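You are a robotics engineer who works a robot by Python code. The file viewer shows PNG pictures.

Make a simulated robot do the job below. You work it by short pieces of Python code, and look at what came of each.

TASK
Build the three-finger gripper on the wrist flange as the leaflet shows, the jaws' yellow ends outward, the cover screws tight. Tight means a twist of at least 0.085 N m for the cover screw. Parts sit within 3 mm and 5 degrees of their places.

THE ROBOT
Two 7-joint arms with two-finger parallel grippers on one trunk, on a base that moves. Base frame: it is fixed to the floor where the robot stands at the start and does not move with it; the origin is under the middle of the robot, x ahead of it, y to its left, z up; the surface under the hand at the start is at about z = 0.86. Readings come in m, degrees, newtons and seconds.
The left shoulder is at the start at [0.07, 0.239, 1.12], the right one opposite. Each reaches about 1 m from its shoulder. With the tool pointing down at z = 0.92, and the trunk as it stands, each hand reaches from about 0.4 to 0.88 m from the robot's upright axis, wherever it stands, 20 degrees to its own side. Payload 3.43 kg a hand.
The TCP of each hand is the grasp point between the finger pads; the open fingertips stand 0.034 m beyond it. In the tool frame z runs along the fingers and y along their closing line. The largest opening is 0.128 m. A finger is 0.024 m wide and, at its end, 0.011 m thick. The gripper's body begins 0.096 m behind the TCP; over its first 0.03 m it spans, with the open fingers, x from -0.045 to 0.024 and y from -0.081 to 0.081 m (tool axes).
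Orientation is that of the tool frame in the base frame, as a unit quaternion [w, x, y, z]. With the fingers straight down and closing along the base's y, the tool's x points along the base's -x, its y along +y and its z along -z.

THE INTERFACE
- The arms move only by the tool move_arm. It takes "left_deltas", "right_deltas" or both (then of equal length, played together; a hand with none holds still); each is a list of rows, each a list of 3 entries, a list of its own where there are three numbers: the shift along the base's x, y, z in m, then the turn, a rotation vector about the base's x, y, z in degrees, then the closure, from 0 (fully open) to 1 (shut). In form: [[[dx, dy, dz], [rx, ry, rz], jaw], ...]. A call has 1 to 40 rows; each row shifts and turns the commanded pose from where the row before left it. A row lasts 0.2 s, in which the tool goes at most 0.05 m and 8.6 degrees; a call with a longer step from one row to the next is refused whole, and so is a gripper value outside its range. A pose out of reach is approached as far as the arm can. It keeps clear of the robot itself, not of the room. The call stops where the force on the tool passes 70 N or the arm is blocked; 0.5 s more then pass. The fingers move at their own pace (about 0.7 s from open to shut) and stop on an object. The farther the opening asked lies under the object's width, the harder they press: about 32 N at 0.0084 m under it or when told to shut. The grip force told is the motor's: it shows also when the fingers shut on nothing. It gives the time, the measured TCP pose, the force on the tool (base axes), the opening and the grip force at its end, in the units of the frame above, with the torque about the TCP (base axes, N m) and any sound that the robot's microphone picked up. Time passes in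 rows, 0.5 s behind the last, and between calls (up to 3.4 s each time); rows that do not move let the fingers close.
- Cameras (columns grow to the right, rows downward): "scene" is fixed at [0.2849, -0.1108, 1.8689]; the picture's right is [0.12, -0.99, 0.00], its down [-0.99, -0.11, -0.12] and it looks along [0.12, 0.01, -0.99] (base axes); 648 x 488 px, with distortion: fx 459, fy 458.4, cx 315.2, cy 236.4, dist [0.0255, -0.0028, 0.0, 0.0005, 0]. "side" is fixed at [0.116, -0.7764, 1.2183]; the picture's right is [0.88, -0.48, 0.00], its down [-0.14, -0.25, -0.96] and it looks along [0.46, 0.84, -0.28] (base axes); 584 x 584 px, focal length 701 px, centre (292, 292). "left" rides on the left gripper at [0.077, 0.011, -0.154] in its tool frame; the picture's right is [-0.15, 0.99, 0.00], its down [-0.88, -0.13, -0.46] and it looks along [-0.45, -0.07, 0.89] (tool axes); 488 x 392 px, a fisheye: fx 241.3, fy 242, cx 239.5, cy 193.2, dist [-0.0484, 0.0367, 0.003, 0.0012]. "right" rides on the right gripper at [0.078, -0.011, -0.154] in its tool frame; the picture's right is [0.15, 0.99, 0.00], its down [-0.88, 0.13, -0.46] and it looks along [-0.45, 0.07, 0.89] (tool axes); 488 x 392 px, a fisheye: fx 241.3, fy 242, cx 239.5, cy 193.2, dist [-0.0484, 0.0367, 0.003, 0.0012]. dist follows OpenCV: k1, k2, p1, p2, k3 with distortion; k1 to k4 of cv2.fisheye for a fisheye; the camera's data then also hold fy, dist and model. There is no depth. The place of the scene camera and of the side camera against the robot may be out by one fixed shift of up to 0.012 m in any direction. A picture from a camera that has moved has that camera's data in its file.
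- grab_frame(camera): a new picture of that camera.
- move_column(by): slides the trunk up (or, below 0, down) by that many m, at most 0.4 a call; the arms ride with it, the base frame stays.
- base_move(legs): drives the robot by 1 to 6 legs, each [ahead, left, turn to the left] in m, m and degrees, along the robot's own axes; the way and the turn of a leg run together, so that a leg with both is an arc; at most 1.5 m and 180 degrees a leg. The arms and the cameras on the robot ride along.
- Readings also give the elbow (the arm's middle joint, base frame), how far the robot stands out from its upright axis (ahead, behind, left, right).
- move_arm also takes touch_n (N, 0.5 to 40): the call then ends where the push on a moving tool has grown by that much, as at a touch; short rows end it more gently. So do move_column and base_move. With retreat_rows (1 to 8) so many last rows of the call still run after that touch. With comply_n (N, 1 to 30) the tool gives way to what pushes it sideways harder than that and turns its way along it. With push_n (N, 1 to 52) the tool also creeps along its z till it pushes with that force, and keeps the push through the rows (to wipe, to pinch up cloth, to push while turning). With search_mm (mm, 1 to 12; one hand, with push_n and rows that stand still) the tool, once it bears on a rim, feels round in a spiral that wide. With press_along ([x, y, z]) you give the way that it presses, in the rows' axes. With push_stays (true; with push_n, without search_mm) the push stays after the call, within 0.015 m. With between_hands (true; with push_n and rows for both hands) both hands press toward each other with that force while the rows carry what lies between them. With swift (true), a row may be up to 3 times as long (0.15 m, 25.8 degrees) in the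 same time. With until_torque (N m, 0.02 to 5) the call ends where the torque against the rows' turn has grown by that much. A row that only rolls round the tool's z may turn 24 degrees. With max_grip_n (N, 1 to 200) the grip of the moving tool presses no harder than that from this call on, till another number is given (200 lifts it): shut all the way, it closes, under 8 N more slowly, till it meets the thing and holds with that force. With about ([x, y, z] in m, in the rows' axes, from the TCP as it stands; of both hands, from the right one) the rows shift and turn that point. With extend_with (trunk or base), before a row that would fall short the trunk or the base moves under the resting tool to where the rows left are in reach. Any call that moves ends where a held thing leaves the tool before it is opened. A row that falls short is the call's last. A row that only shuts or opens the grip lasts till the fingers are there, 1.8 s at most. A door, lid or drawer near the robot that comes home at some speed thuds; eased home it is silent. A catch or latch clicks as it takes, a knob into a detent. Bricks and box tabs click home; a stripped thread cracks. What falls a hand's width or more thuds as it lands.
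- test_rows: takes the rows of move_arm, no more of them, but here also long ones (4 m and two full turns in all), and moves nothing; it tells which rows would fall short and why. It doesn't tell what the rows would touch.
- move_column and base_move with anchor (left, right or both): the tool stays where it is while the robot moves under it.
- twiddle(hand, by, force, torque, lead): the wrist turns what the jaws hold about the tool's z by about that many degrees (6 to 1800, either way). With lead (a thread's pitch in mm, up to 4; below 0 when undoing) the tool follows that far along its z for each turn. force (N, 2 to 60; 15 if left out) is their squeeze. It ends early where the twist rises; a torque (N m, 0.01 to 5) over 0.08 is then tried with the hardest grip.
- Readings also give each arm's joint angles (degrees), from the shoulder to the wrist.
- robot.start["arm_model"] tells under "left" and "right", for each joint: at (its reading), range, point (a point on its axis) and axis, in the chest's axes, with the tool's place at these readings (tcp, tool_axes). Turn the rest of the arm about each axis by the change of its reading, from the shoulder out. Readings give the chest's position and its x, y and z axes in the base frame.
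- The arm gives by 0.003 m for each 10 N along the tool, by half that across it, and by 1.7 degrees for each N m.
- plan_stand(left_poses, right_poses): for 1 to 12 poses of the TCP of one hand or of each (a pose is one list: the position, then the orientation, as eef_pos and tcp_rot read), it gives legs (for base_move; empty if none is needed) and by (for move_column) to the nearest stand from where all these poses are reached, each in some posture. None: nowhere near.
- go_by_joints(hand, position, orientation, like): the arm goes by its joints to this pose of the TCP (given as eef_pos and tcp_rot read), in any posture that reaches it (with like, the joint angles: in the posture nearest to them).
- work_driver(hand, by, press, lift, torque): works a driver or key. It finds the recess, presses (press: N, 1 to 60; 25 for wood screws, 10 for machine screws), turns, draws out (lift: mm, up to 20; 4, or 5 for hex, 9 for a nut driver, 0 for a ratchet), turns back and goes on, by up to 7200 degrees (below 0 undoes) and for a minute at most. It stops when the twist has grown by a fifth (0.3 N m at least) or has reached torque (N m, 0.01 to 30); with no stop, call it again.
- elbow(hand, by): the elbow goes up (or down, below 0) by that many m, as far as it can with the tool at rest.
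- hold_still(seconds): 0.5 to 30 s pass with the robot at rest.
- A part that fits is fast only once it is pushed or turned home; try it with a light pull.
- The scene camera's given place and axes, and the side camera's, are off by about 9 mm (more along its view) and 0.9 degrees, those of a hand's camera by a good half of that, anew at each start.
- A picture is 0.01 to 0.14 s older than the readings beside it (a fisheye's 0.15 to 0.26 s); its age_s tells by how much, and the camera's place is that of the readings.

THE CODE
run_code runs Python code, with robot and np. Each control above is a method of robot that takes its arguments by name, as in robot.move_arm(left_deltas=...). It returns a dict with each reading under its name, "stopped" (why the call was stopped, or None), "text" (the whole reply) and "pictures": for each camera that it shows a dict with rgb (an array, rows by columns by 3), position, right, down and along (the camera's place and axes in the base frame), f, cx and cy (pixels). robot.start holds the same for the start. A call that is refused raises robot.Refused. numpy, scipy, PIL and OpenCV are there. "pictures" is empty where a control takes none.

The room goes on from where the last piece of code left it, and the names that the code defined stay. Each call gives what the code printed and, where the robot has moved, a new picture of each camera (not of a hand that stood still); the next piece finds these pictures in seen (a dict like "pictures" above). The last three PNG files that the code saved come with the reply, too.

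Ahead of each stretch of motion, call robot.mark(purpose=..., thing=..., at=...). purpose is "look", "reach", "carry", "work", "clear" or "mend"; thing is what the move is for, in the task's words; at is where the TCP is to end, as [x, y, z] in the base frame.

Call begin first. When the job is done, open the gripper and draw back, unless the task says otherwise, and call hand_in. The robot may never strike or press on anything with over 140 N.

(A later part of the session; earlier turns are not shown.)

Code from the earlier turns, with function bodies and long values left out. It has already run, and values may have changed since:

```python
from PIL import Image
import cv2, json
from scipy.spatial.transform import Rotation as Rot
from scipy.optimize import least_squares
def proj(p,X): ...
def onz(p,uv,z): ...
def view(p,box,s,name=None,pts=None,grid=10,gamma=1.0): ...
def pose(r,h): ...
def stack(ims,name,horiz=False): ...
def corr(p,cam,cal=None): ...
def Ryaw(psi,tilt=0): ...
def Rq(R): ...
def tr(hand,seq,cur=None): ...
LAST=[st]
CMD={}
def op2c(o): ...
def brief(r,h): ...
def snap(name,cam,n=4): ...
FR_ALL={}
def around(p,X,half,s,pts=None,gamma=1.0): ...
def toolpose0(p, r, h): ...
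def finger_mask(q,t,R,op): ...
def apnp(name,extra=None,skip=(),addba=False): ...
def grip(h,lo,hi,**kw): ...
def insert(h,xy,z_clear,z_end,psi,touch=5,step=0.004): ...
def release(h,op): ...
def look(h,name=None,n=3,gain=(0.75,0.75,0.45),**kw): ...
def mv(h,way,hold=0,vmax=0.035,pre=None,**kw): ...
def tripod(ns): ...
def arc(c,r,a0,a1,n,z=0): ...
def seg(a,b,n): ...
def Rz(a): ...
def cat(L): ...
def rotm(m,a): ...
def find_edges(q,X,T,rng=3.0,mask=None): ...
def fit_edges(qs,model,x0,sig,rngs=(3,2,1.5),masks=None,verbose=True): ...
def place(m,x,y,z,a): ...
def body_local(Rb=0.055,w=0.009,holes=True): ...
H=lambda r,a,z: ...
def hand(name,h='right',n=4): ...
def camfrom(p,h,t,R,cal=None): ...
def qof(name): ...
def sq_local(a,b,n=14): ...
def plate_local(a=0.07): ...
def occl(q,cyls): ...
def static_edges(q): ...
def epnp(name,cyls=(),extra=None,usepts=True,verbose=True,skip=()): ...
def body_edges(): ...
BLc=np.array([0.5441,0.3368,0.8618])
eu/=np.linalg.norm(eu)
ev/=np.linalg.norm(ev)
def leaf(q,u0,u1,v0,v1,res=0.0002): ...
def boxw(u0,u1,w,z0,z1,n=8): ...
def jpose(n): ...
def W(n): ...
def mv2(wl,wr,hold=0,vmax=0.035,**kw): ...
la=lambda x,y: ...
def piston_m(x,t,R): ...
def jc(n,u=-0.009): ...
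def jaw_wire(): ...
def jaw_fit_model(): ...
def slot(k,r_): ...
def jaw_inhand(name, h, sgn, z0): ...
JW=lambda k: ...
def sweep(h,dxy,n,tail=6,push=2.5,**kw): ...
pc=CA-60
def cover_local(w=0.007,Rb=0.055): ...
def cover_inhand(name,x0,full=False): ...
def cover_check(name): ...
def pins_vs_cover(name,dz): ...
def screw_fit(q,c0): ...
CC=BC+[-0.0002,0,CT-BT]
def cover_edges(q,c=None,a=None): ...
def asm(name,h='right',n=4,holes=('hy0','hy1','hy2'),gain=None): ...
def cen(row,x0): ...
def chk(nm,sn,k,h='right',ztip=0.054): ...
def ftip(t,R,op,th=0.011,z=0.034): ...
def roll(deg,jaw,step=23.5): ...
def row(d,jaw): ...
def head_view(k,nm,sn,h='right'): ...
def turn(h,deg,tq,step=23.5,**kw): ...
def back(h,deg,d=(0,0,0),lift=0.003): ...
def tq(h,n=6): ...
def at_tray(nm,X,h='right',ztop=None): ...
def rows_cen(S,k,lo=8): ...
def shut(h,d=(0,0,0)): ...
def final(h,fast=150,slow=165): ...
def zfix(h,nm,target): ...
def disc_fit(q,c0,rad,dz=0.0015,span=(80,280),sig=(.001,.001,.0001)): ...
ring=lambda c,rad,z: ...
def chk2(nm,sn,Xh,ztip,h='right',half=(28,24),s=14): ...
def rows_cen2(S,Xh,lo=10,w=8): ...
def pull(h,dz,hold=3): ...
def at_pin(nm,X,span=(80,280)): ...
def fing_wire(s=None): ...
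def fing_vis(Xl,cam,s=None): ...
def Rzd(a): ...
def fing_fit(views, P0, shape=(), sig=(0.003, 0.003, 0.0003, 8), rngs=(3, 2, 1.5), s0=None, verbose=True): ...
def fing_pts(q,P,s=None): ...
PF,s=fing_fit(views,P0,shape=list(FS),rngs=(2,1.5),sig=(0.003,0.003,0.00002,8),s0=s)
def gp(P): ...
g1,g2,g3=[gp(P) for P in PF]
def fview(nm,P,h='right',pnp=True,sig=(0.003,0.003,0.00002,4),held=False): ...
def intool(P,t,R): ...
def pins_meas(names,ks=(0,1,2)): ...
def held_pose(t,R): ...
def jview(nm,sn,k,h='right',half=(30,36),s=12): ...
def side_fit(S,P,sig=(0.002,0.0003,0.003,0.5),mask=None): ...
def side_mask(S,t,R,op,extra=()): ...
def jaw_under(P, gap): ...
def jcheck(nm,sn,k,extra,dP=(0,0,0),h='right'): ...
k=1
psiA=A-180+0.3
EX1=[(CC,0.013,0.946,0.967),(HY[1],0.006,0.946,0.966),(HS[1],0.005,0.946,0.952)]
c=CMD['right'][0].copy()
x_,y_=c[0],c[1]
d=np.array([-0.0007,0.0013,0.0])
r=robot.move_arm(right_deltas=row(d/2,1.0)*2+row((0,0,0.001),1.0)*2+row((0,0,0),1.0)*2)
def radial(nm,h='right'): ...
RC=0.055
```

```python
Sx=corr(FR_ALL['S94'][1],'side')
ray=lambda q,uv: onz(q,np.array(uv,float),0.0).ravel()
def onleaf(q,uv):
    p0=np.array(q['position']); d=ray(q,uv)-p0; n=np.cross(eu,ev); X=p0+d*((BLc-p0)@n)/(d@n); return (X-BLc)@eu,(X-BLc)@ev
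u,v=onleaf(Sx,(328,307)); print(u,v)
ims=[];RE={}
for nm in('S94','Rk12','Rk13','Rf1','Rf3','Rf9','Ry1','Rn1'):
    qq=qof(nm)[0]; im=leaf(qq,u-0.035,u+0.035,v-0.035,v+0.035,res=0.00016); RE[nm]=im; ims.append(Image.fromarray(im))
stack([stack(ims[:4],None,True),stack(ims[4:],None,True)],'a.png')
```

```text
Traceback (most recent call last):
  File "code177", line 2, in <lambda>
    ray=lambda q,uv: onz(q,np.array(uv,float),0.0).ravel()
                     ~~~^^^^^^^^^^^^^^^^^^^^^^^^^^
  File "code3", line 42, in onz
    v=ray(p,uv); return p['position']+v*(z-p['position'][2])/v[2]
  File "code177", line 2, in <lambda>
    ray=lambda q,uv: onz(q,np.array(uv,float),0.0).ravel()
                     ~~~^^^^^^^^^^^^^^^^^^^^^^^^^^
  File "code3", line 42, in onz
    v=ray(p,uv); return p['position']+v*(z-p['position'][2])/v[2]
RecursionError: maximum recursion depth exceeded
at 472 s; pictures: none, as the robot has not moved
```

```python
def ray(p,uv):
    uv=np.array(uv,float).ravel(); B=np.array([p['right'],p['down'],p['along']]).T; p0=np.array(p['position'])
    f=lambda x: proj(p,p0+B@np.array([x[0],x[1],1.0]))[0]-uv
    x=least_squares(f,[(uv[0]-p['cx'])/p['f'],(uv[1]-p['cy'])/p['f']],x_scale=0.1).x
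    v=B@np.array([x[0],x[1],1.0]); return v/np.linalg.norm(v)
def onleaf(q,uv):
    p0=np.array(q['position']); d=ray(q,uv); n=np.cross(eu,ev); X=p0+d*((BLc-p0)@n)/(d@n); return (X-BLc)@eu,(X-BLc)@ev
u,v=onleaf(Sx,(328,307)); print(u,v)
ims=[];RE={}
for nm in('S94','Rk12','Rk13','Rf1','Rf3','Rf9','Ry1','Rn1'):
    qq=qof(nm)[0]; im=leaf(qq,u-0.035,u+0.035,v-0.035,v+0.035,res=0.00016); RE[nm]=im; ims.append(Image.fromarray(im))
stack([stack(ims[:4],None,True),stack(ims[4:],None,True)],'a.png')
```

```text
0.32760337289077773 0.04742065086911706
at 472 s; pictures: a.png
```

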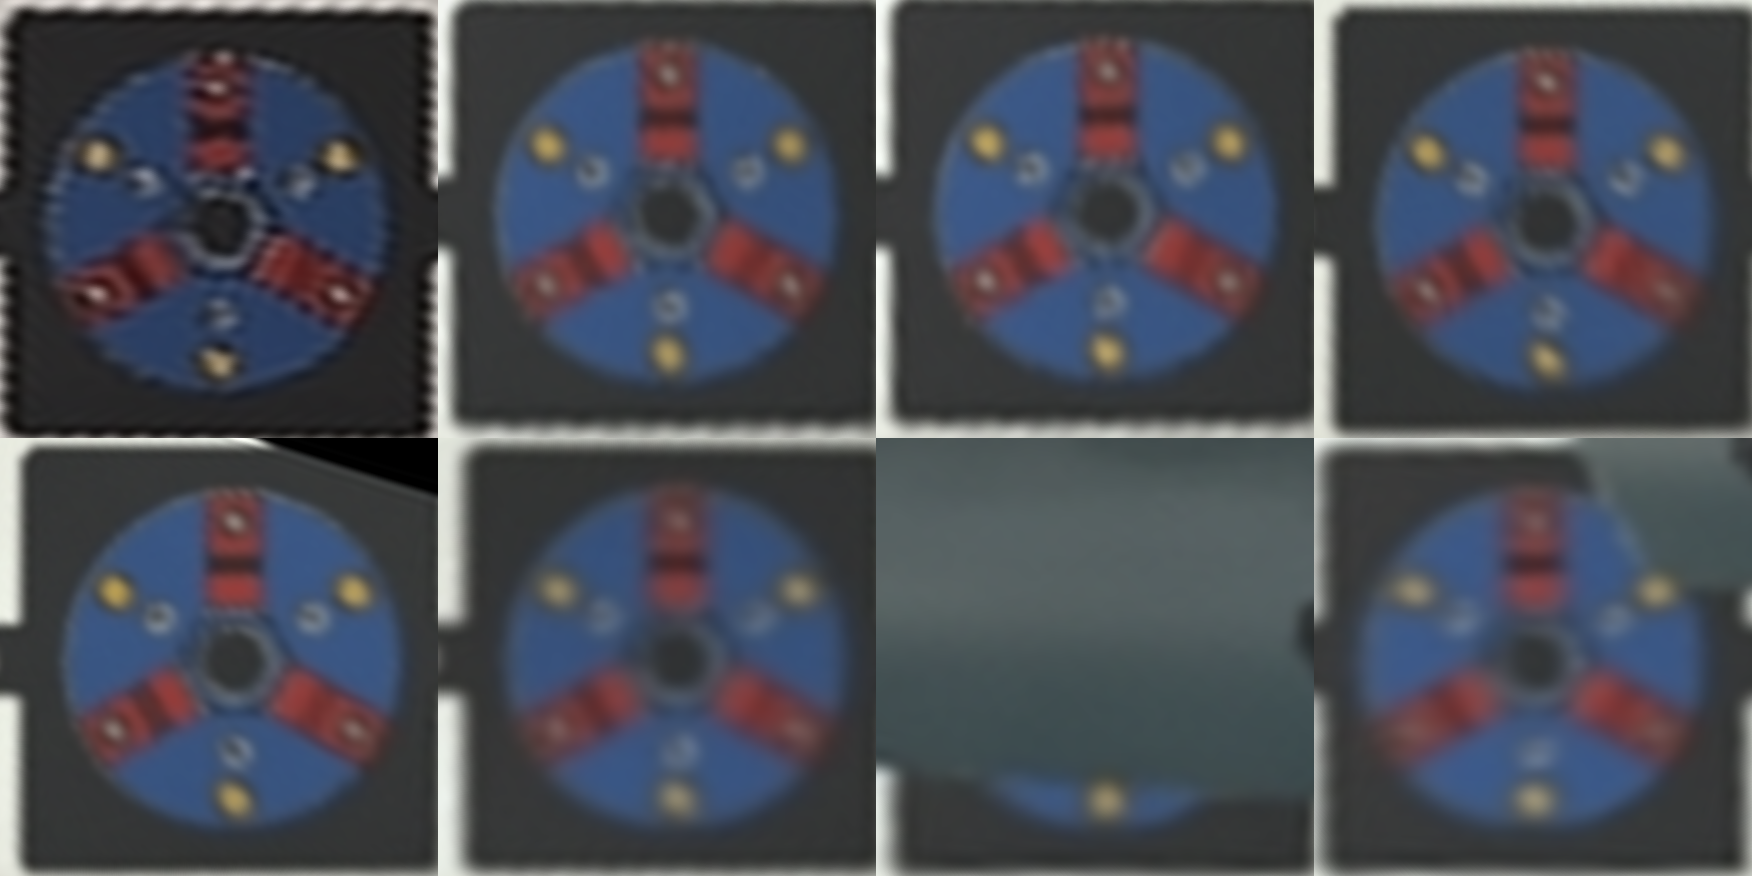

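```python
d=np.array([-0.00095,0.00176,-0.0016])
r=robot.move_arm(right_deltas=row(d/2,1.0)*2+row((0,0,0),1.0)*1); LAST[0]=r; brief(r,'right'); CMD['right'][0]+=d
radial('Rf15')
```

```text
t=472.5 right p=[ 0.3657 -0.0089  1.0105] tipz=0.9765 yaw=-61.4 tilt=[-0.1   0.06] F=[-0.3, -0.9, -1.7] T=[0.0, 0.0, 0.01] open=0.017 grip=31.9 q=[105, 19, -88, 111, -74, 91, -26] stop=None
fit [ 0.3777 -0.0298] n 35 med res px 0.24
r 0.0446 angle 118.3 finger angle 118.1
at 473 s; pictures: scene, side, a.png
```

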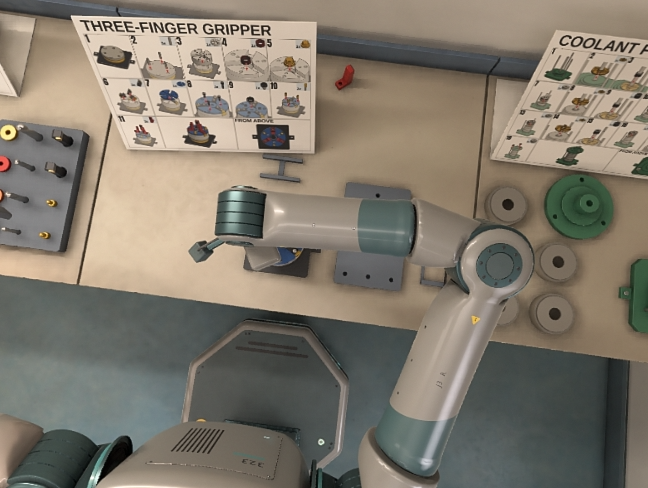

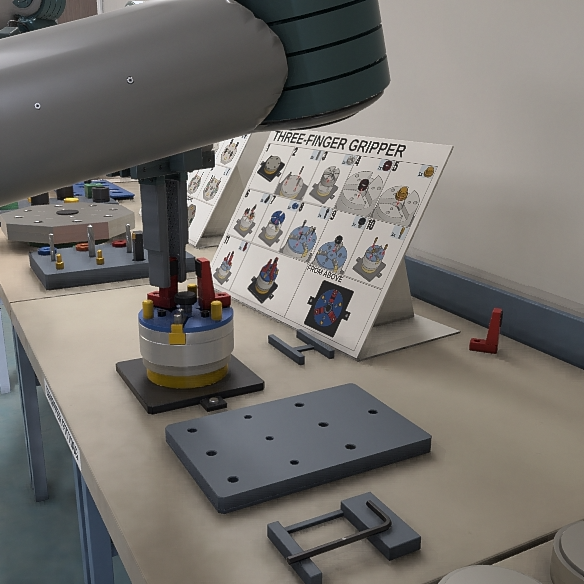

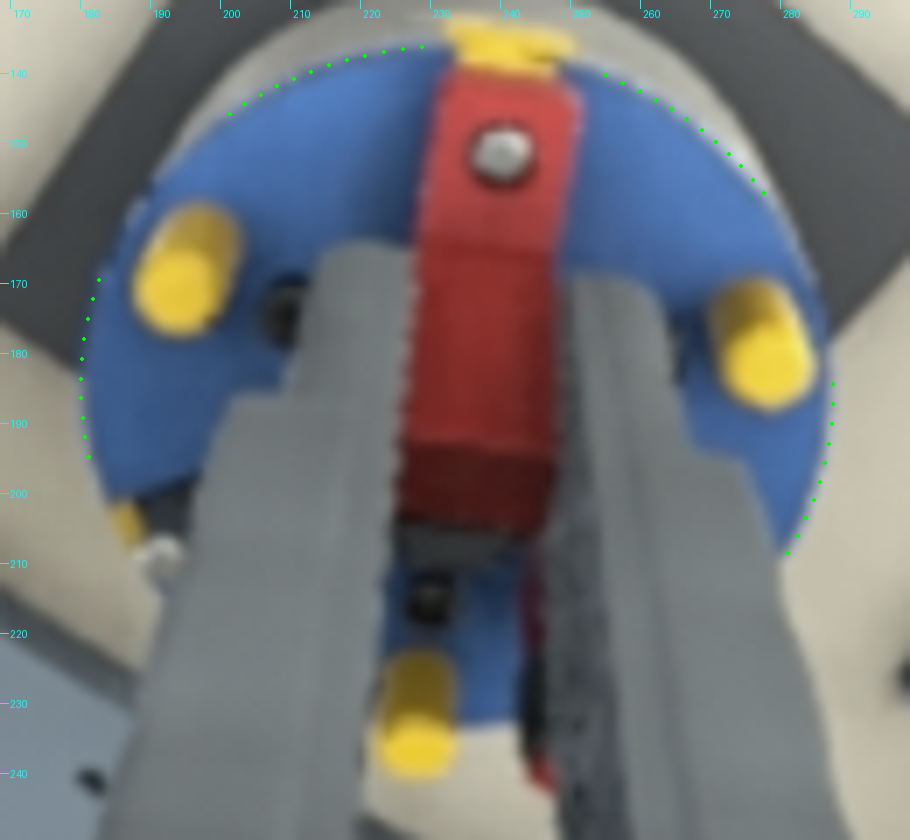

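```python
Sx=snap('S95','side',6); Sc=snap('C10','scene',6)
view(Sx,(350,130,584,380),5).save('a.png'); view(Sc,(230,0,520,170),5).save('b.png')
def quat(R): x,y,z,w=Rot.from_matrix(R).as_quat(); return [float(w),float(x),float(y),float(z)]
def pz(p,psi): return [float(a) for a in p]+quat(Ryaw(psi))
for ps in ([pz((*g3,0.921),131.2),pz((*g3,0.97),131.2)],[pz((*g3,0.921),131.2),pz((*g3,0.97),131.2),pz((0.364,-0.050,1.009),238.5),pz((0.364,-0.050,1.06),238.5)]):
    r_=robot.plan_stand(right_poses=ps); print(r_['text'])
```

```text
legs: [[0.225, 0.0, 0.0]]
by: 0.0
legs: [[0.225, -0.075, 0.0]]
by: 0.0
at 473 s; pictures: scene, side, a.png, b.png
```

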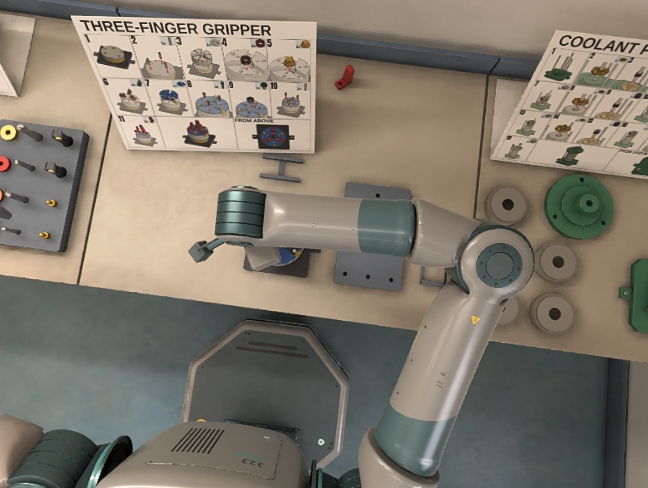

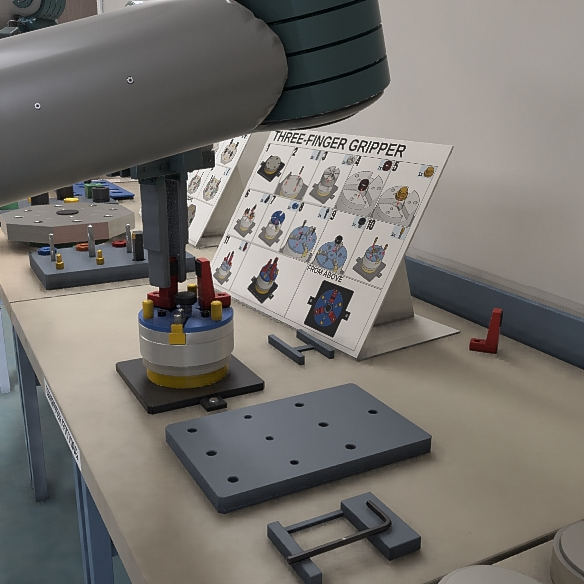

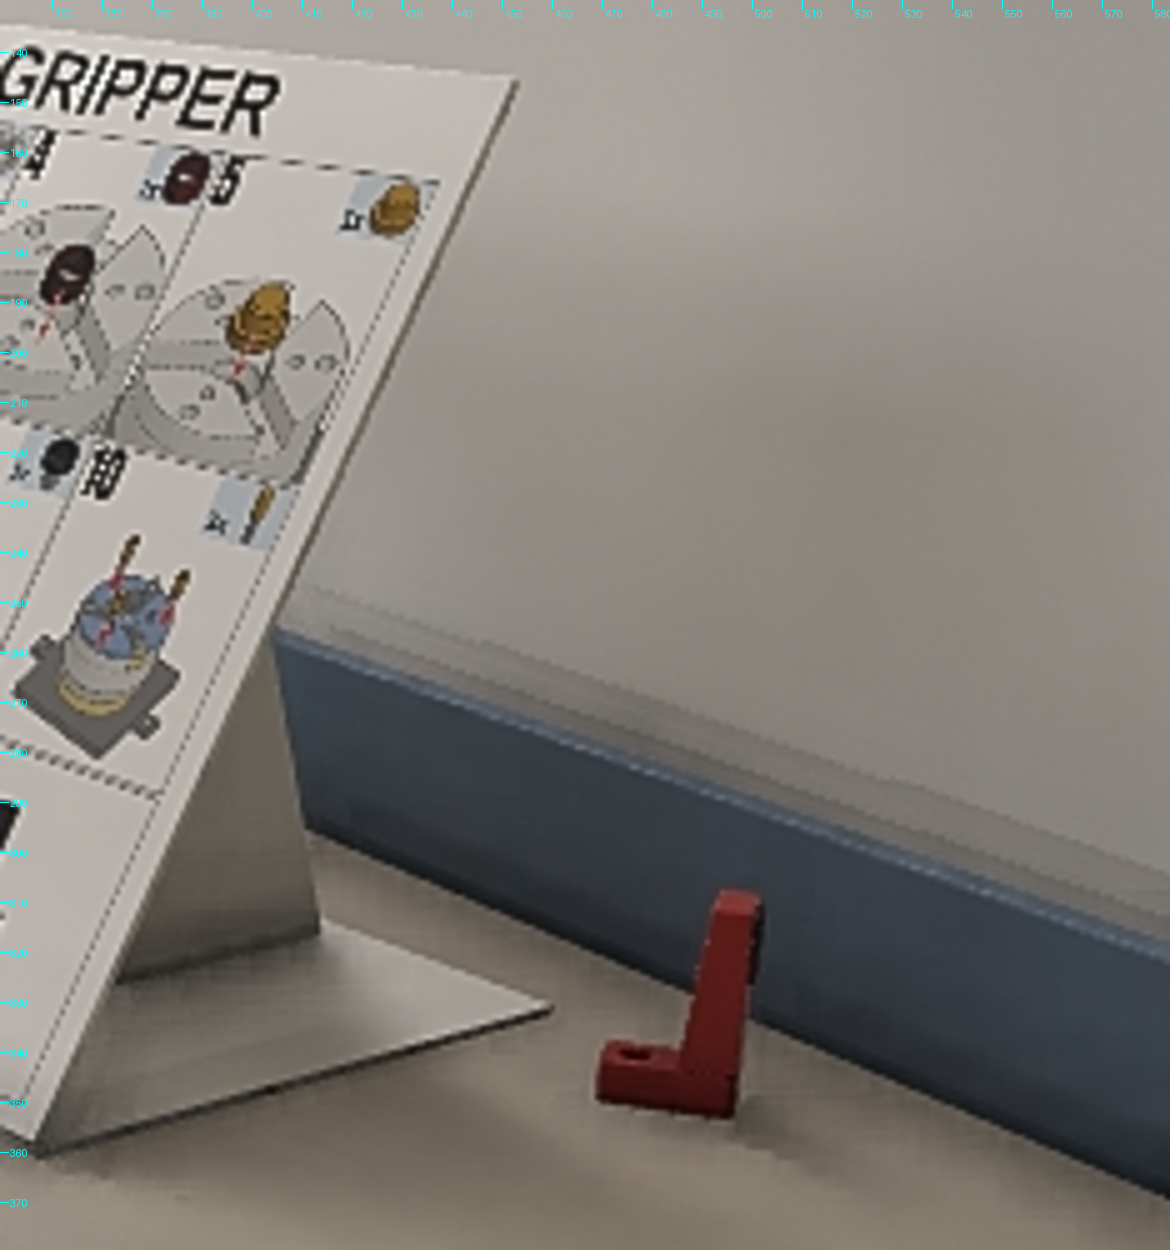

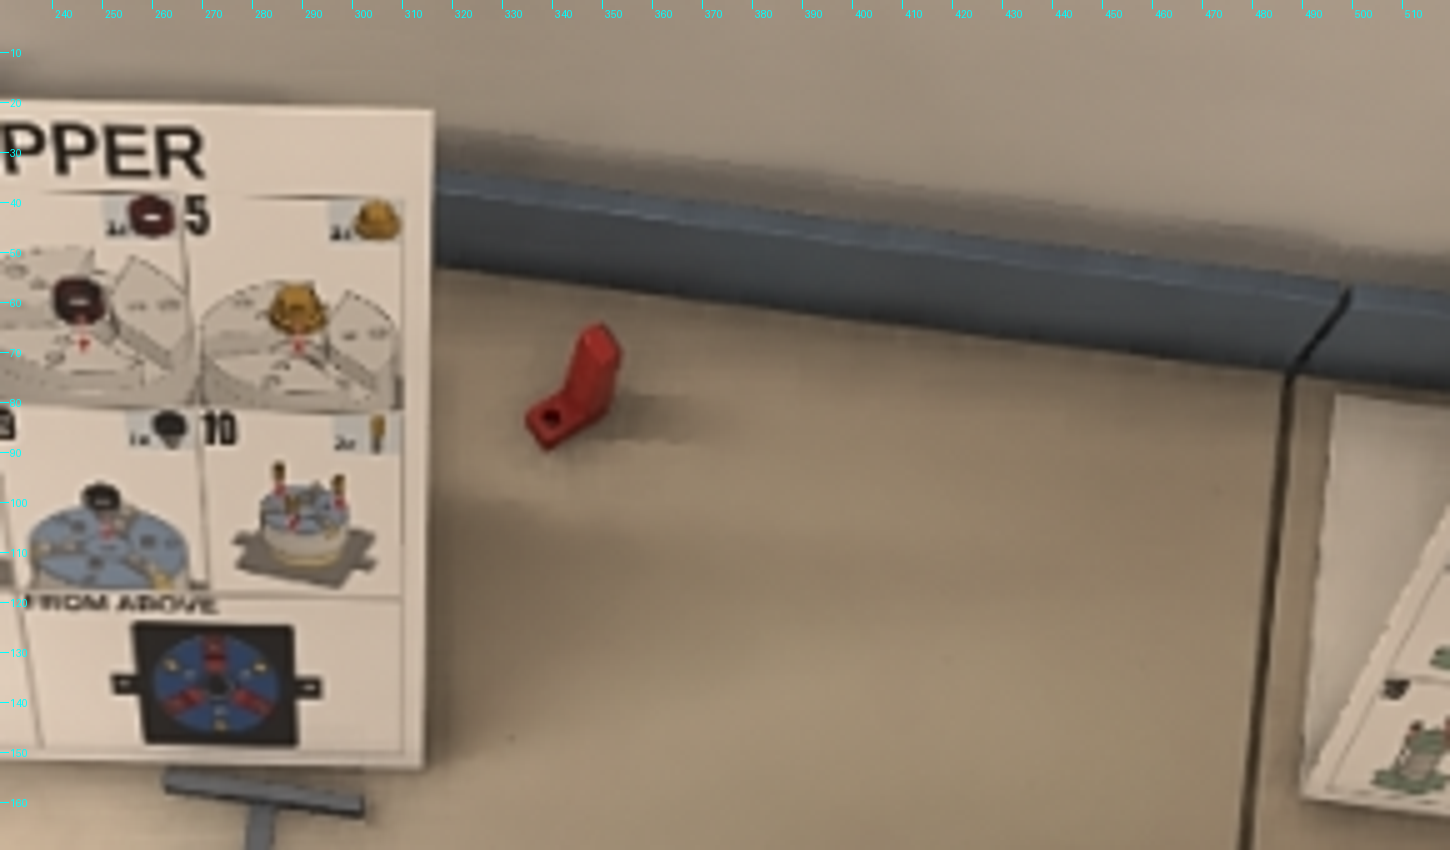

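```python
for n,uv in(('rail base a',(411,295)),('rail base b',(583,369)),('plate corner',(459.5,331.5)),('strut rear',(413.5,315.5))): print(n,onz(Sx,np.array(uv),0.861).round(3))
for n,uv in(('rail base a',(318,53)),('rail base b',(486,74)),('rail base c',(400,63))): print(n,onz(Sc,np.array(uv),0.861).round(3))
def onx(q,uv,x): v=ray(q,uv); p0=np.array(q['position']); return (p0+v*(x-p0[0])/v[0]).round(3)
for x in(0.825,0.835,0.85,0.87): print(x,'side top',onx(Sx,(500,286),x),'scene top front',onx(Sc,(400,48.5),x),'scene top back',onx(Sc,(400,44.5),x),'| shadow',onx(Sx,(500,275),x),onx(Sc,(400,36.5),x))
print(LAST[0]['text'])
for d in(0.06,0.08,0.10,0.12,0.14):
    print(d,tr('right',[((0.45-d,-0.15,1.06),-130),((g3[0]-d-0.1,g3[1]-0.05,0.99),-200),((g3[0]-d,g3[1],0.965),-228.8),((g3[0]-d,g3[1],0.921),-228.8),((g3[0]-d-0.1,g3[1]-0.05,0.99),-200),((0.364-d,-0.05,1.06),-121.5),((0.364-d,-0.05,1.009),-121.5)])[:260])
```

```text
rail base a [0.826 0.113 0.861]
rail base b [ 0.82  -0.237  0.861]
plate corner [ 0.777 -0.06   0.861]
strut rear [0.763 0.027 0.861]
rail base a [ 0.824 -0.061  0.861]
rail base b [ 0.82  -0.45   0.861]
rail base c [ 0.823 -0.251  0.861]
0.825 side top [ 0.825 -0.082  0.928] scene top front [ 0.825 -0.24   0.919] scene top back [ 0.825 -0.237  0.934] | shadow [ 0.825 -0.08   0.943] [ 0.825 -0.231  0.964]
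0.835 side top [ 0.835 -0.072  0.924] scene top front [ 0.835 -0.242  0.901] scene top back [ 0.835 -0.239  0.917] | shadow [ 0.835 -0.07   0.94 ] [ 0.835 -0.233  0.947]
0.85 side top [ 0.85  -0.058  0.918] scene top front [ 0.85  -0.246  0.875] scene top back [ 0.85  -0.243  0.892] | shadow [ 0.85  -0.056  0.934] [ 0.85  -0.237  0.923]
0.87 side top [ 0.87  -0.039  0.91 ] scene top front [ 0.87  -0.251  0.841] scene top back [ 0.87  -0.247  0.858] | shadow [ 0.87  -0.037  0.927] [ 0.87  -0.241  0.89 ]
time: 472.5
left_eef_pos: [0.3312, 0.4503, 1.0905]
left_tcp_rot: [-0.001, -0.488, 0.873, -0.003]
left_wrist_force: [0.2, 0.2, -0.3]
left_wrist_torque: [0.0, 0.02, 0.02]
left_opening: 0.0342
left_grasp_force: 0.1
left_joint angles: [118.6, 73.7, -89.5, 113.6, -70.6, 111.6, -77.7]
left_elbow: [0.0815, 0.6387, 1.193]
right_eef_pos: [0.3657, -0.0089, 1.0105]
right_tcp_rot: [0.0, 0.511, 0.86, -0.001]
right_wrist_force: [-0.3, -0.9, -1.7]
right_wrist_torque: [0.0, 0.0, 0.01]
right_opening: 0.017
right_grasp_force: 31.9
right_joint angles: [105.4, 18.8, -87.8, 111.4, -73.9, 91.1, -25.7]
right_elbow: [0.3471, -0.3483, 1.2332]
right joints allow a turn about the tool's z of: [240.0, -150.0]
trunk travel left (down, up): [-0.601, 0.339]
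robot x, y, heading: [-0.128, 0.0009, -0.3]
stands out: [0.563, 0.299, 0.717, 0.405]
chest position: [-0.1179, 0.0024, 1.12]
chest axes: [[1.0, -0.0024, -0.0036], [0.0024, 1.0, -0.0017], [0.0036, 0.0017, 1.0]]
0.06 every row is in reach
0.08 every row is in reach
0.1 every row is in reach
0.12 every row is in reach
0.14 every row is in reach
at 473 s; pictures: scene, side
```

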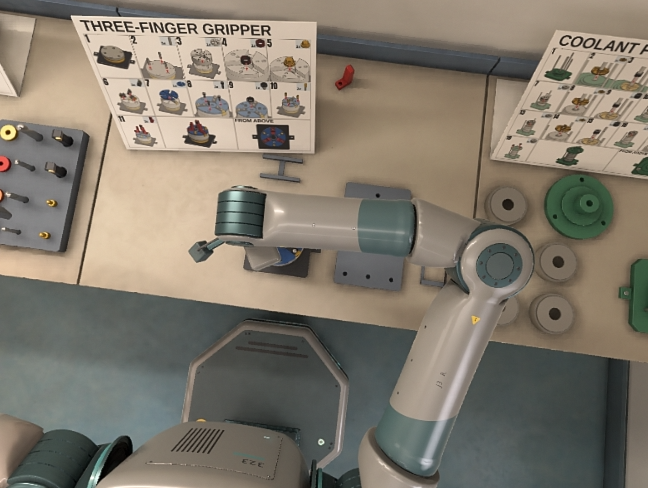

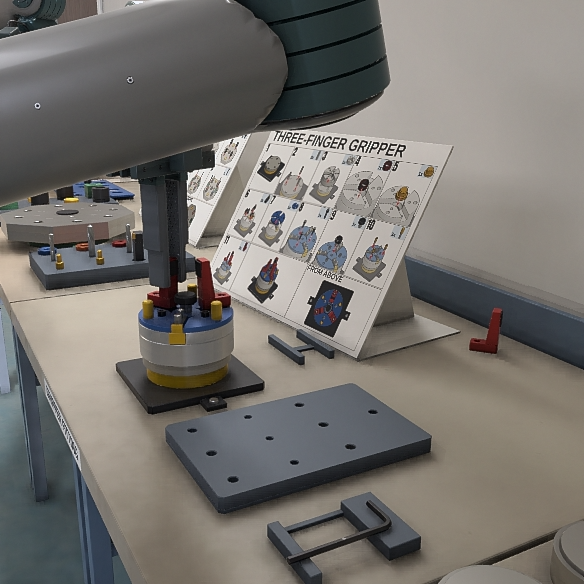

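```python
from scipy.ndimage import map_coordinates
def wall_img(q,x,ys,zs):
    Y,Z=np.meshgrid(ys,zs); X=np.c_[np.full(Y.size,x)+0.012*(Y.ravel()+0.1),Y.ravel(),Z.ravel()]; uv=proj(q,X)
    return map_coordinates(q['rgb'].astype(float).mean(2),[uv[:,1],uv[:,0]],order=1,cval=np.nan).reshape(Y.shape)
zs=np.arange(0.90,1.05,0.003)
pa=np.nanmean(wall_img(Sx,0.833,np.arange(-0.2,-0.03,0.003),zs),1); pb=np.nanmean(wall_img(Sc,0.833,np.arange(-0.38,-0.12,0.003),zs),1)
for z,a,b in zip(zs,pa,pb): print(round(z,3),round(a,1),round(b,1))
def enh(q,box,lo,hi,s):
    g=q['rgb'][box[1]:box[3],box[0]:box[2]].astype(float).mean(2); return Image.fromarray((np.clip((g-lo)/(hi-lo),0,1)*255).astype(np.uint8)).resize(((box[2]-box[0])*s,(box[3]-box[1])*s),Image.BICUBIC).convert('RGB')
stack([enh(Sc,(0,0,648,100),95,165,2),enh(corr(FR_ALL['S89'][1],'side'),(0,0,584,330),105,215,2)],'a.png')
```

```text
0.9 62.4 69.9
0.903 62.4 69.9
0.906 62.7 73.4
0.909 63.0 82.5
0.912 63.5 85.0
0.915 67.7 82.2
0.918 88.6 81.6
0.921 96.1 81.0
0.924 101.3 79.4
0.927 102.1 82.0
0.93 114.8 88.4
0.933 115.8 90.3
0.936 114.3 90.7
0.939 122.1 91.2
0.942 128.2 92.0
0.945 129.0 94.1
0.948 129.3 98.5
0.951 130.2 103.1
0.954 131.1 108.4
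0.957 131.2 112.7
0.96 131.2 121.3
0.963 131.3 127.7
0.966 131.9 131.0
0.969 132.2 133.4
0.972 132.5 134.8
0.975 133.0 135.8
0.978 133.3 136.7
0.981 133.7 137.3
0.984 134.0 137.9
0.987 134.3 138.5
0.99 134.6 139.1
0.993 134.8 139.6
0.996 135.1 140.1
0.999 135.3 140.4
1.002 135.4 140.7
1.005 135.5 140.8
1.008 135.6 140.9
1.011 135.8 141.0
1.014 135.9 141.1
1.017 136.0 141.4
1.02 136.2 141.7
1.023 136.2 142.0
1.026 136.4 142.2
1.029 136.6 142.3
1.032 136.9 142.3
1.035 137.3 142.4
1.038 138.1 142.4
1.041 138.9 142.5
1.044 139.9 142.7
1.047 140.8 143.0
1.05 141.4 143.2
at 473 s; pictures: a.png
```

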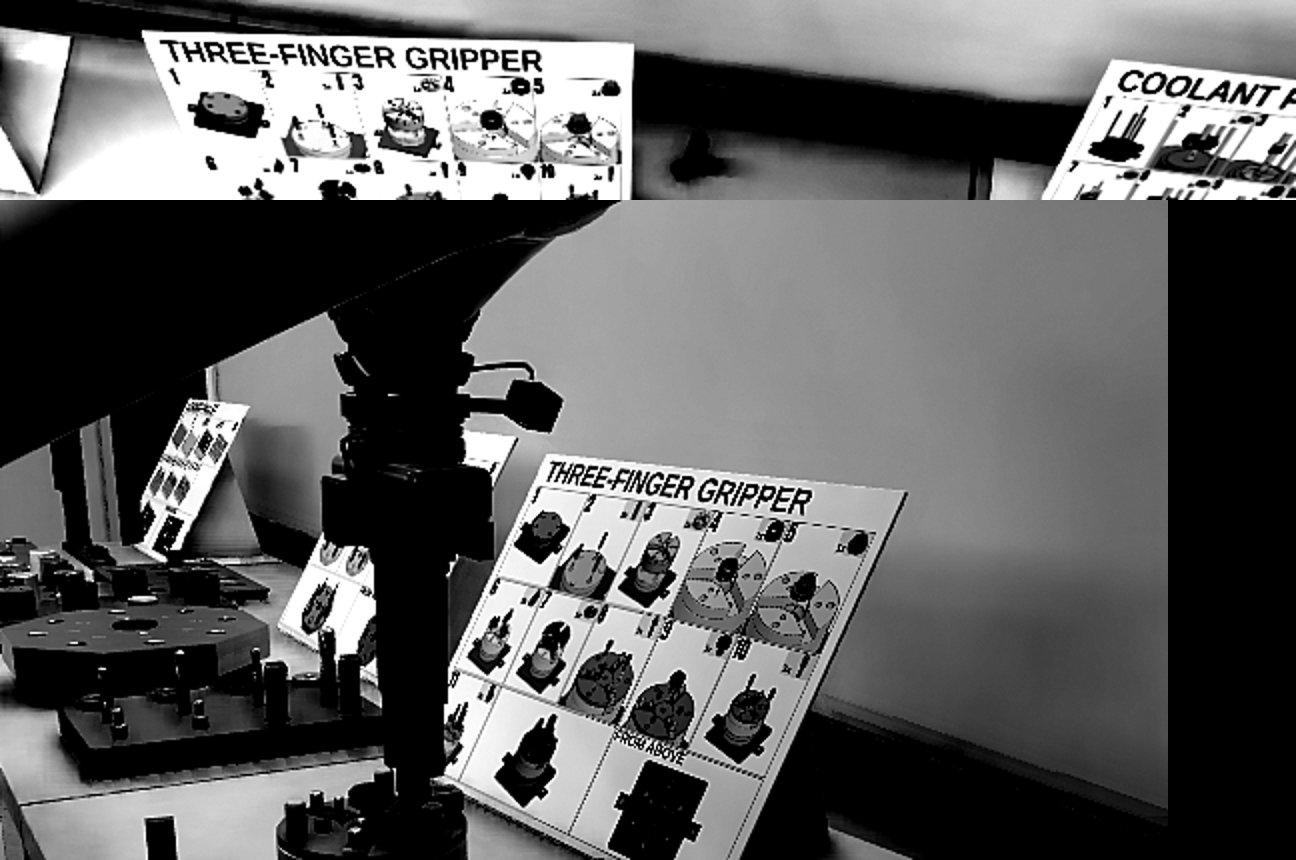

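```python
def boxpts(x0,x1,y0,y1,z0,z1,n=6):
    L=[]
    for a in(x0,x1):
        for b in(y0,y1): L.append(np.linspace((a,b,z0),(a,b,z1),n))
        for c in(z0,z1): L.append(np.linspace((a,y0,c),(a,y1,c),n))
    for b in(y0,y1):
        for c in(z0,z1): L.append(np.linspace((x0,b,c),(x1,b,c),n))
    return np.concatenate(L)
def cylpts(rad,z0,z1): return np.array([[rad*np.cos(a),rad*np.sin(a),z] for a in np.linspace(0,6.28,24) for z in np.linspace(z0,z1,4)])
HM=np.r_[boxpts(-0.045,0.024,-0.075,0.075,-0.14,-0.096),boxpts(0.064,0.098,-0.030,0.008,-0.185,-0.148),cylpts(0.04,-0.22,-0.15)]
def hview(nm,sn):
    c_,p_,r_=FR_ALL[nm]; t_,R_=toolpose0(p_,r_,'right'); S_=corr(FR_ALL[sn][1],'side')
    return around(S_,t_+[0,0,0.15],(100,100),4,pts=HM@R_.T+t_,gamma=0.7)
Sx7=seen['side']
ims=[hview('Rf5','S89'),hview('Rk7','S47'),hview('Rk21','S62')]
stack(ims,'a.png',True)
print([n for n in FR_ALL if FR_ALL[n][0]=='side'][:60])
```

```text
['S4', 'S5', 'S0', 'S1', 'S3', 'S6', 'S7', 'S8', 'S9', 'S10', 'S11', 'S12', 'S13', 'S14', 'S15', 'S16', 'S17', 'S18', 'S19', 'S20', 'S21', 'S22', 'S23', 'S24', 'S25', 'S26', 'S27', 'S28', 'S29', 'S30', 'S31', 'S32', 'S33', 'S34', 'SLc2', 'SLc3', 'SLc4', 'SLc5', 'SLc6', 'SLc7', 'S41', 'S42', 'S43', 'S44', 'S45', 'S46', 'S47', 'S48', 'S49', 'S50', 'S51', 'S52', 'S53', 'S54', 'S55', 'S56', 'S57', 'S58', 'S59', 'S60']
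at 473 s; pictures: none, as the robot has not moved
```

```python
im=stack(ims,None,True); print(im.size); im.save('hand_outline.png')
```

```text
(2400, 800)
at 473 s; pictures: none, as the robot has not moved
```

```python
stack(ims[:2],'a.png',True); ims[2].save('b.png')
```

```text
at 473 s; pictures: a.png, b.png
```

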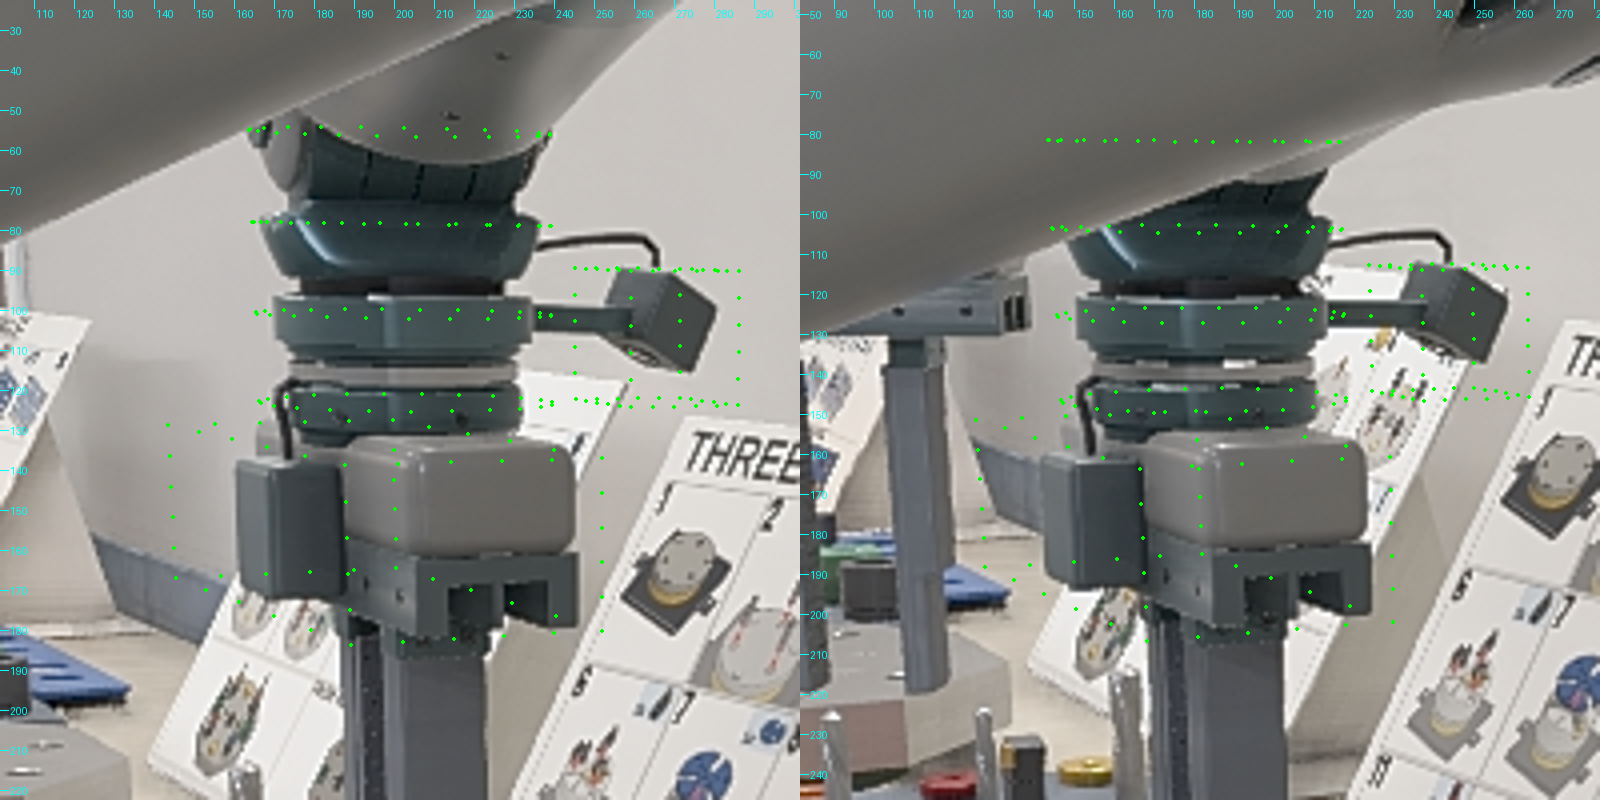

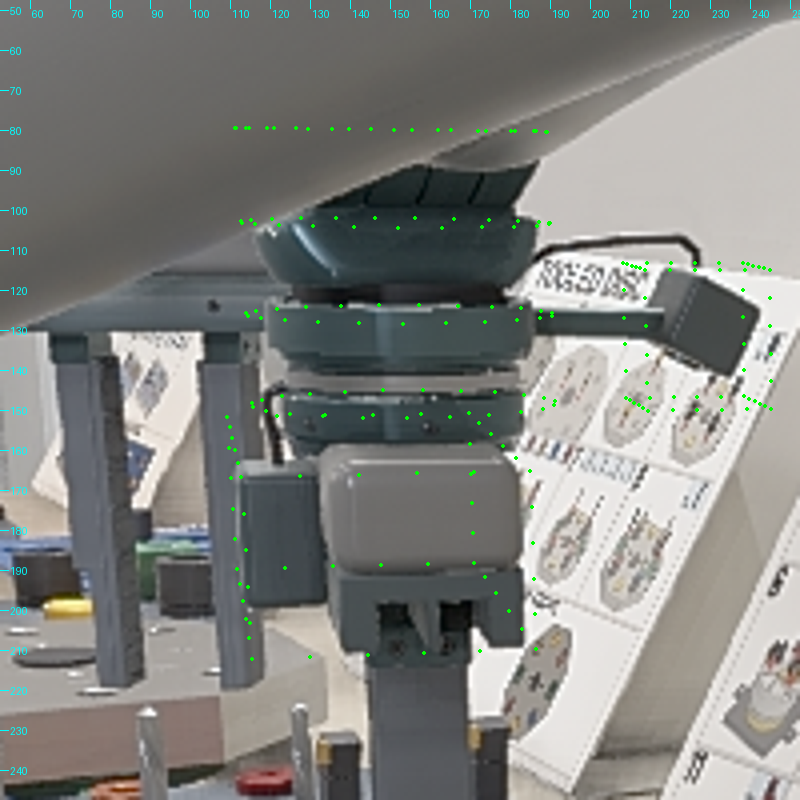

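```python
def tri2(obs):
    A=np.zeros((3,3));b=np.zeros(3)
    for q,uv in obs:
        v=ray(q,uv); M=np.eye(3)-np.outer(v,v); A+=M; b+=M@np.array(q['position'])
    return np.linalg.solve(A,b)
TRc=tri2([(Sx,(453,145.7)),(Sc,(316.3,21.6))]); BRc=tri2([(Sx,(357,359)),(Sc,(314.3,153))]); print(TRc,BRc)
HM=np.r_[boxpts(-0.023,0.023,-0.072,0.072,-0.15,-0.096,12),boxpts(-0.046,-0.02,-0.022,0.022,-0.145,-0.10),boxpts(0.066,0.096,-0.025,0.003,-0.187,-0.155),cylpts(0.038,-0.26,-0.15),cylpts(0.038,-0.215,-0.19),boxpts(-0.012,0.012,-0.038,0.038,-0.096,0.034)]
U,V=np.meshgrid(np.arange(0,0.2,0.004),np.linspace(0,1,70)); eL=np.array([0.544-0.586,0.337+0.082,0]); eL/=np.linalg.norm(eL)
BOARD=BRc+V.reshape(-1,1)*(TRc-BRc)+U.reshape(-1,1)*eL
from scipy.spatial import cKDTree; KB=cKDTree(BOARD)
Ry5=Rot.from_euler('y',5,degrees=True).as_matrix(); Rt=lambda psi: Ryaw(psi)@Ry5
def clr(p,R): X=HM@R.T+p; return dict(board=round(KB.query(X)[0].min()*1e3),xmax=round(X[:,0].max(),3))
a3=np.radians(PF[2,3]); ef=np.array([np.cos(a3),np.sin(a3)]); UT=-0.0145; g3=PF[2,:2]+UT*ef; psi3=PF[2,3]-360; print(g3,psi3)
for p in((0.68,-0.215,0.985),(0.73,-0.165,0.965),(*g3,0.962),(*g3,0.94),(*g3,0.921)): print(np.round(p,3),clr(np.array(p),Rt(psi3)))
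def trR(seq,d=0):
    p,R=pose(LAST[0],'right'); rows=[]
    for q,R2 in seq:
        q=np.array(q,float)-[d,0,0]; rows.append([list(map(float,q-p)),list(map(float,np.degrees(Rot.from_matrix(R2@R.T).as_rotvec()))),0.5]); p,R=q,R2
    return robot.test_rows(right_deltas=rows)['text']
for d in(0.08,0.10):
    print(trR([((0.55,-0.12,1.05),Rt(-140)),((0.68,-0.215,0.985),Rt(psi3)),((*g3,0.962),Rt(psi3)),((*g3,0.915),Rt(psi3)),((0.68,-0.215,0.985),Rt(psi3)),((0.361,-0.055,1.06),Rt(-121.5)),((0.361,-0.055,1.0),Rt(-121.5))],d))
```

```text
[ 0.7369 -0.0644  1.1238] [ 0.5862 -0.0812  0.8637]
[ 0.7619 -0.13  ] -228.78385930164433
[ 0.68  -0.215  0.985] {'board': 77, 'xmax': np.float64(0.753)}
[ 0.73  -0.165  0.965] {'board': 37, 'xmax': np.float64(0.803)}
[ 0.762 -0.13   0.962] {'board': 14, 'xmax': np.float64(0.835)}
[ 0.762 -0.13   0.94 ] {'board': 17, 'xmax': np.float64(0.835)}
[ 0.762 -0.13   0.921] {'board': 16, 'xmax': np.float64(0.835)}
every row is in reach
every row is in reach
at 473 s; pictures: scene, side
```

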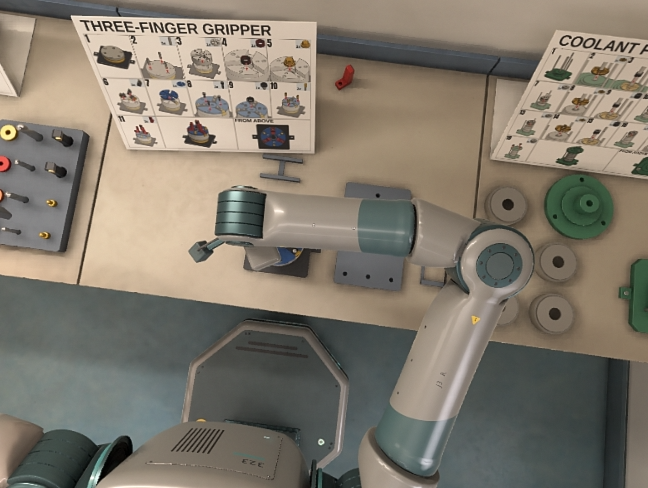

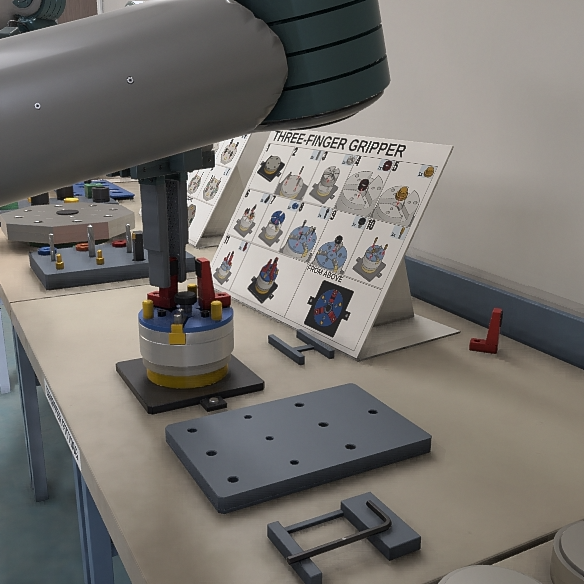

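```python
robot.mark(purpose='clear',thing='second red finger',at=[0.366,-0.009,1.05])
release('right',0.030)
c=CMD['right'][0].copy()
robot.mark(purpose='reach',thing='third red finger',at=[float(g3[0]),float(g3[1]),0.921])
r=mv('right',[((c[0],c[1],1.048),psiA,None,0.02),((0.385,-0.030,1.058),-76,op2c(0.034)),((0.500,-0.150,1.040),Rt(-160),None),((0.590,-0.218,0.990),Rt(psi3),None)])
p_before=pose(r,'right')[0]
r=robot.base_move(legs=[[0.09,0.0,0.0]]); LAST[0]=r; brief(r,'right'); print(r['robot x, y, heading'],r['left_eef_pos'])
CMD['right']=[pose(r,'right')[0],CMD['right'][1]]; CMD['left'][0]=pose(r,'left')[0]
print(np.degrees(Rot.from_matrix(pose(r,'right')[1]@CMD['right'][1].T).as_rotvec()).round(2))
```

```text
t=473.1 right p=[ 0.3661 -0.007   1.0101] tipz=0.9761 yaw=-61.3 tilt=[0.02 0.26] F=[-0.2, -0.7, 0.1] T=[-0.03, 0.02, 0.01] open=0.0299 grip=0.0 q=[105, 19, -88, 111, -74, 91, -26] stop=None
t=478.4 right p=[ 0.5898 -0.2176  0.9905] tipz=0.9565 yaw=131.3 tilt=[-3.67 -3.37] F=[-1.3, 0.4, -0.3] T=[-0.05, 0.0, -0.03] open=0.0348 grip=0.0 q=[110, 30, -108, 79, -77, 86, 95] stop=None
   meas-cmd mm [-0.2  0.4  0.5]
t=480.3 right p=[ 0.6794 -0.2199  0.9921] tipz=0.9581 yaw=131.3 tilt=[-3.61 -3.53] F=[-0.1, -0.4, 0.0] T=[0.02, -0.01, 0.03] open=0.0348 grip=0.1 q=[110, 30, -108, 79, -77, 86, 95] stop=None
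[-0.0288, 0.0003, -0.1] [0.4204, 0.451, 1.0907]
[ 0.15 -0.23  0.08]
at 480 s; pictures: scene, right, left, side
```

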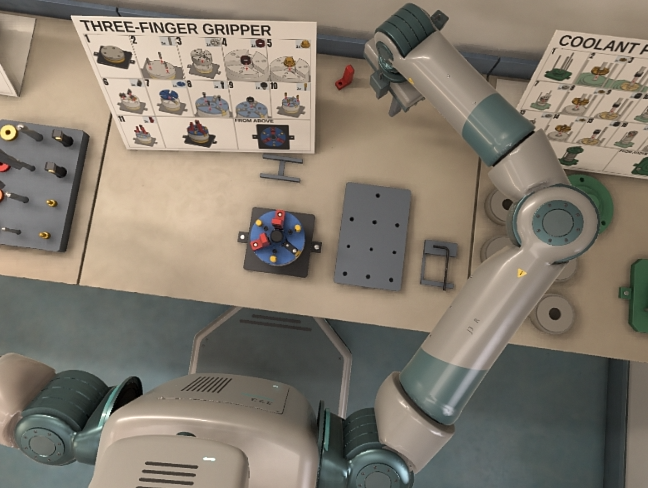

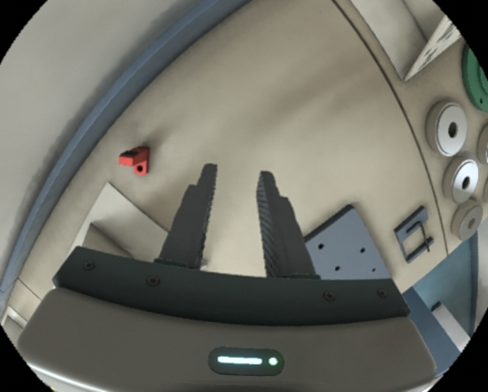

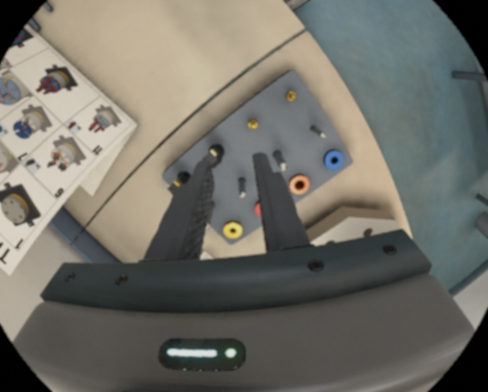

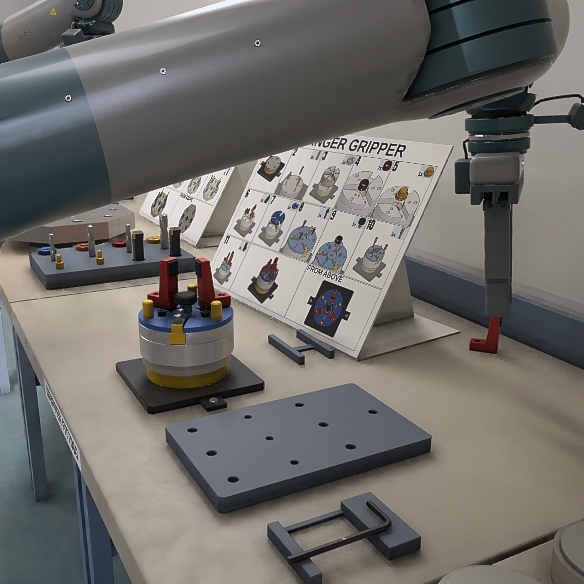

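```python
q,t,R=hand('Rg1'); S=snap('S96','side',4)
Pf,_=fing_fit([(q,0,None)],[[PF[2,0],PF[2,1],0.860,PF[2,3]]],sig=(0.004,0.004,0.00002,3),rngs=(5,3,2,1.5)); Pf=Pf[0]; print(t,PF[2])
a=around(q,Pf[:3]+[0,0,0.02],(70,60),6,pts=fing_pts(q,Pf),gamma=0.8)
b=around(S,t+[0,0,0.05],(90,130),3,pts=np.r_[HM[::3]@R.T+t,ftip(t,R,0.0348)],gamma=0.8)
stack([a,b],'a.png',True)
zs=np.arange(0.89,1.10,0.004)
pc=np.nanmean(wall_img(q,0.833,np.arange(-0.36,-0.16,0.003),zs),1); print(q['position']); print([(round(z,3),round(v)) for z,v in zip(zs,pc)])
```

```text
[[  0.7528  -0.1177   0.86   130.0439]]  n 78 med 0.2
[ 0.6795 -0.2188  0.9918] [  0.7524  -0.119    0.86   131.2161]
code188:7: RuntimeWarning: Mean of empty slice
  pc=np.nanmean(wall_img(q,0.833,np.arange(-0.36,-0.16,0.003),zs),1); print(q['position']); print([(round(z,3),round(v)) for z,v in zip(zs,pc)])
[ 0.732  -0.2642  1.1528]
Traceback (most recent call last):
  File "code188", line 7, in <module>
    pc=np.nanmean(wall_img(q,0.833,np.arange(-0.36,-0.16,0.003),zs),1); print(q['position']); print([(round(z,3),round(v)) for z,v in zip(zs,pc)])
                                                                                                                 ~~~~~^^^
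ValueError: cannot convert float NaN to integer
at 480 s; pictures: a.png
```

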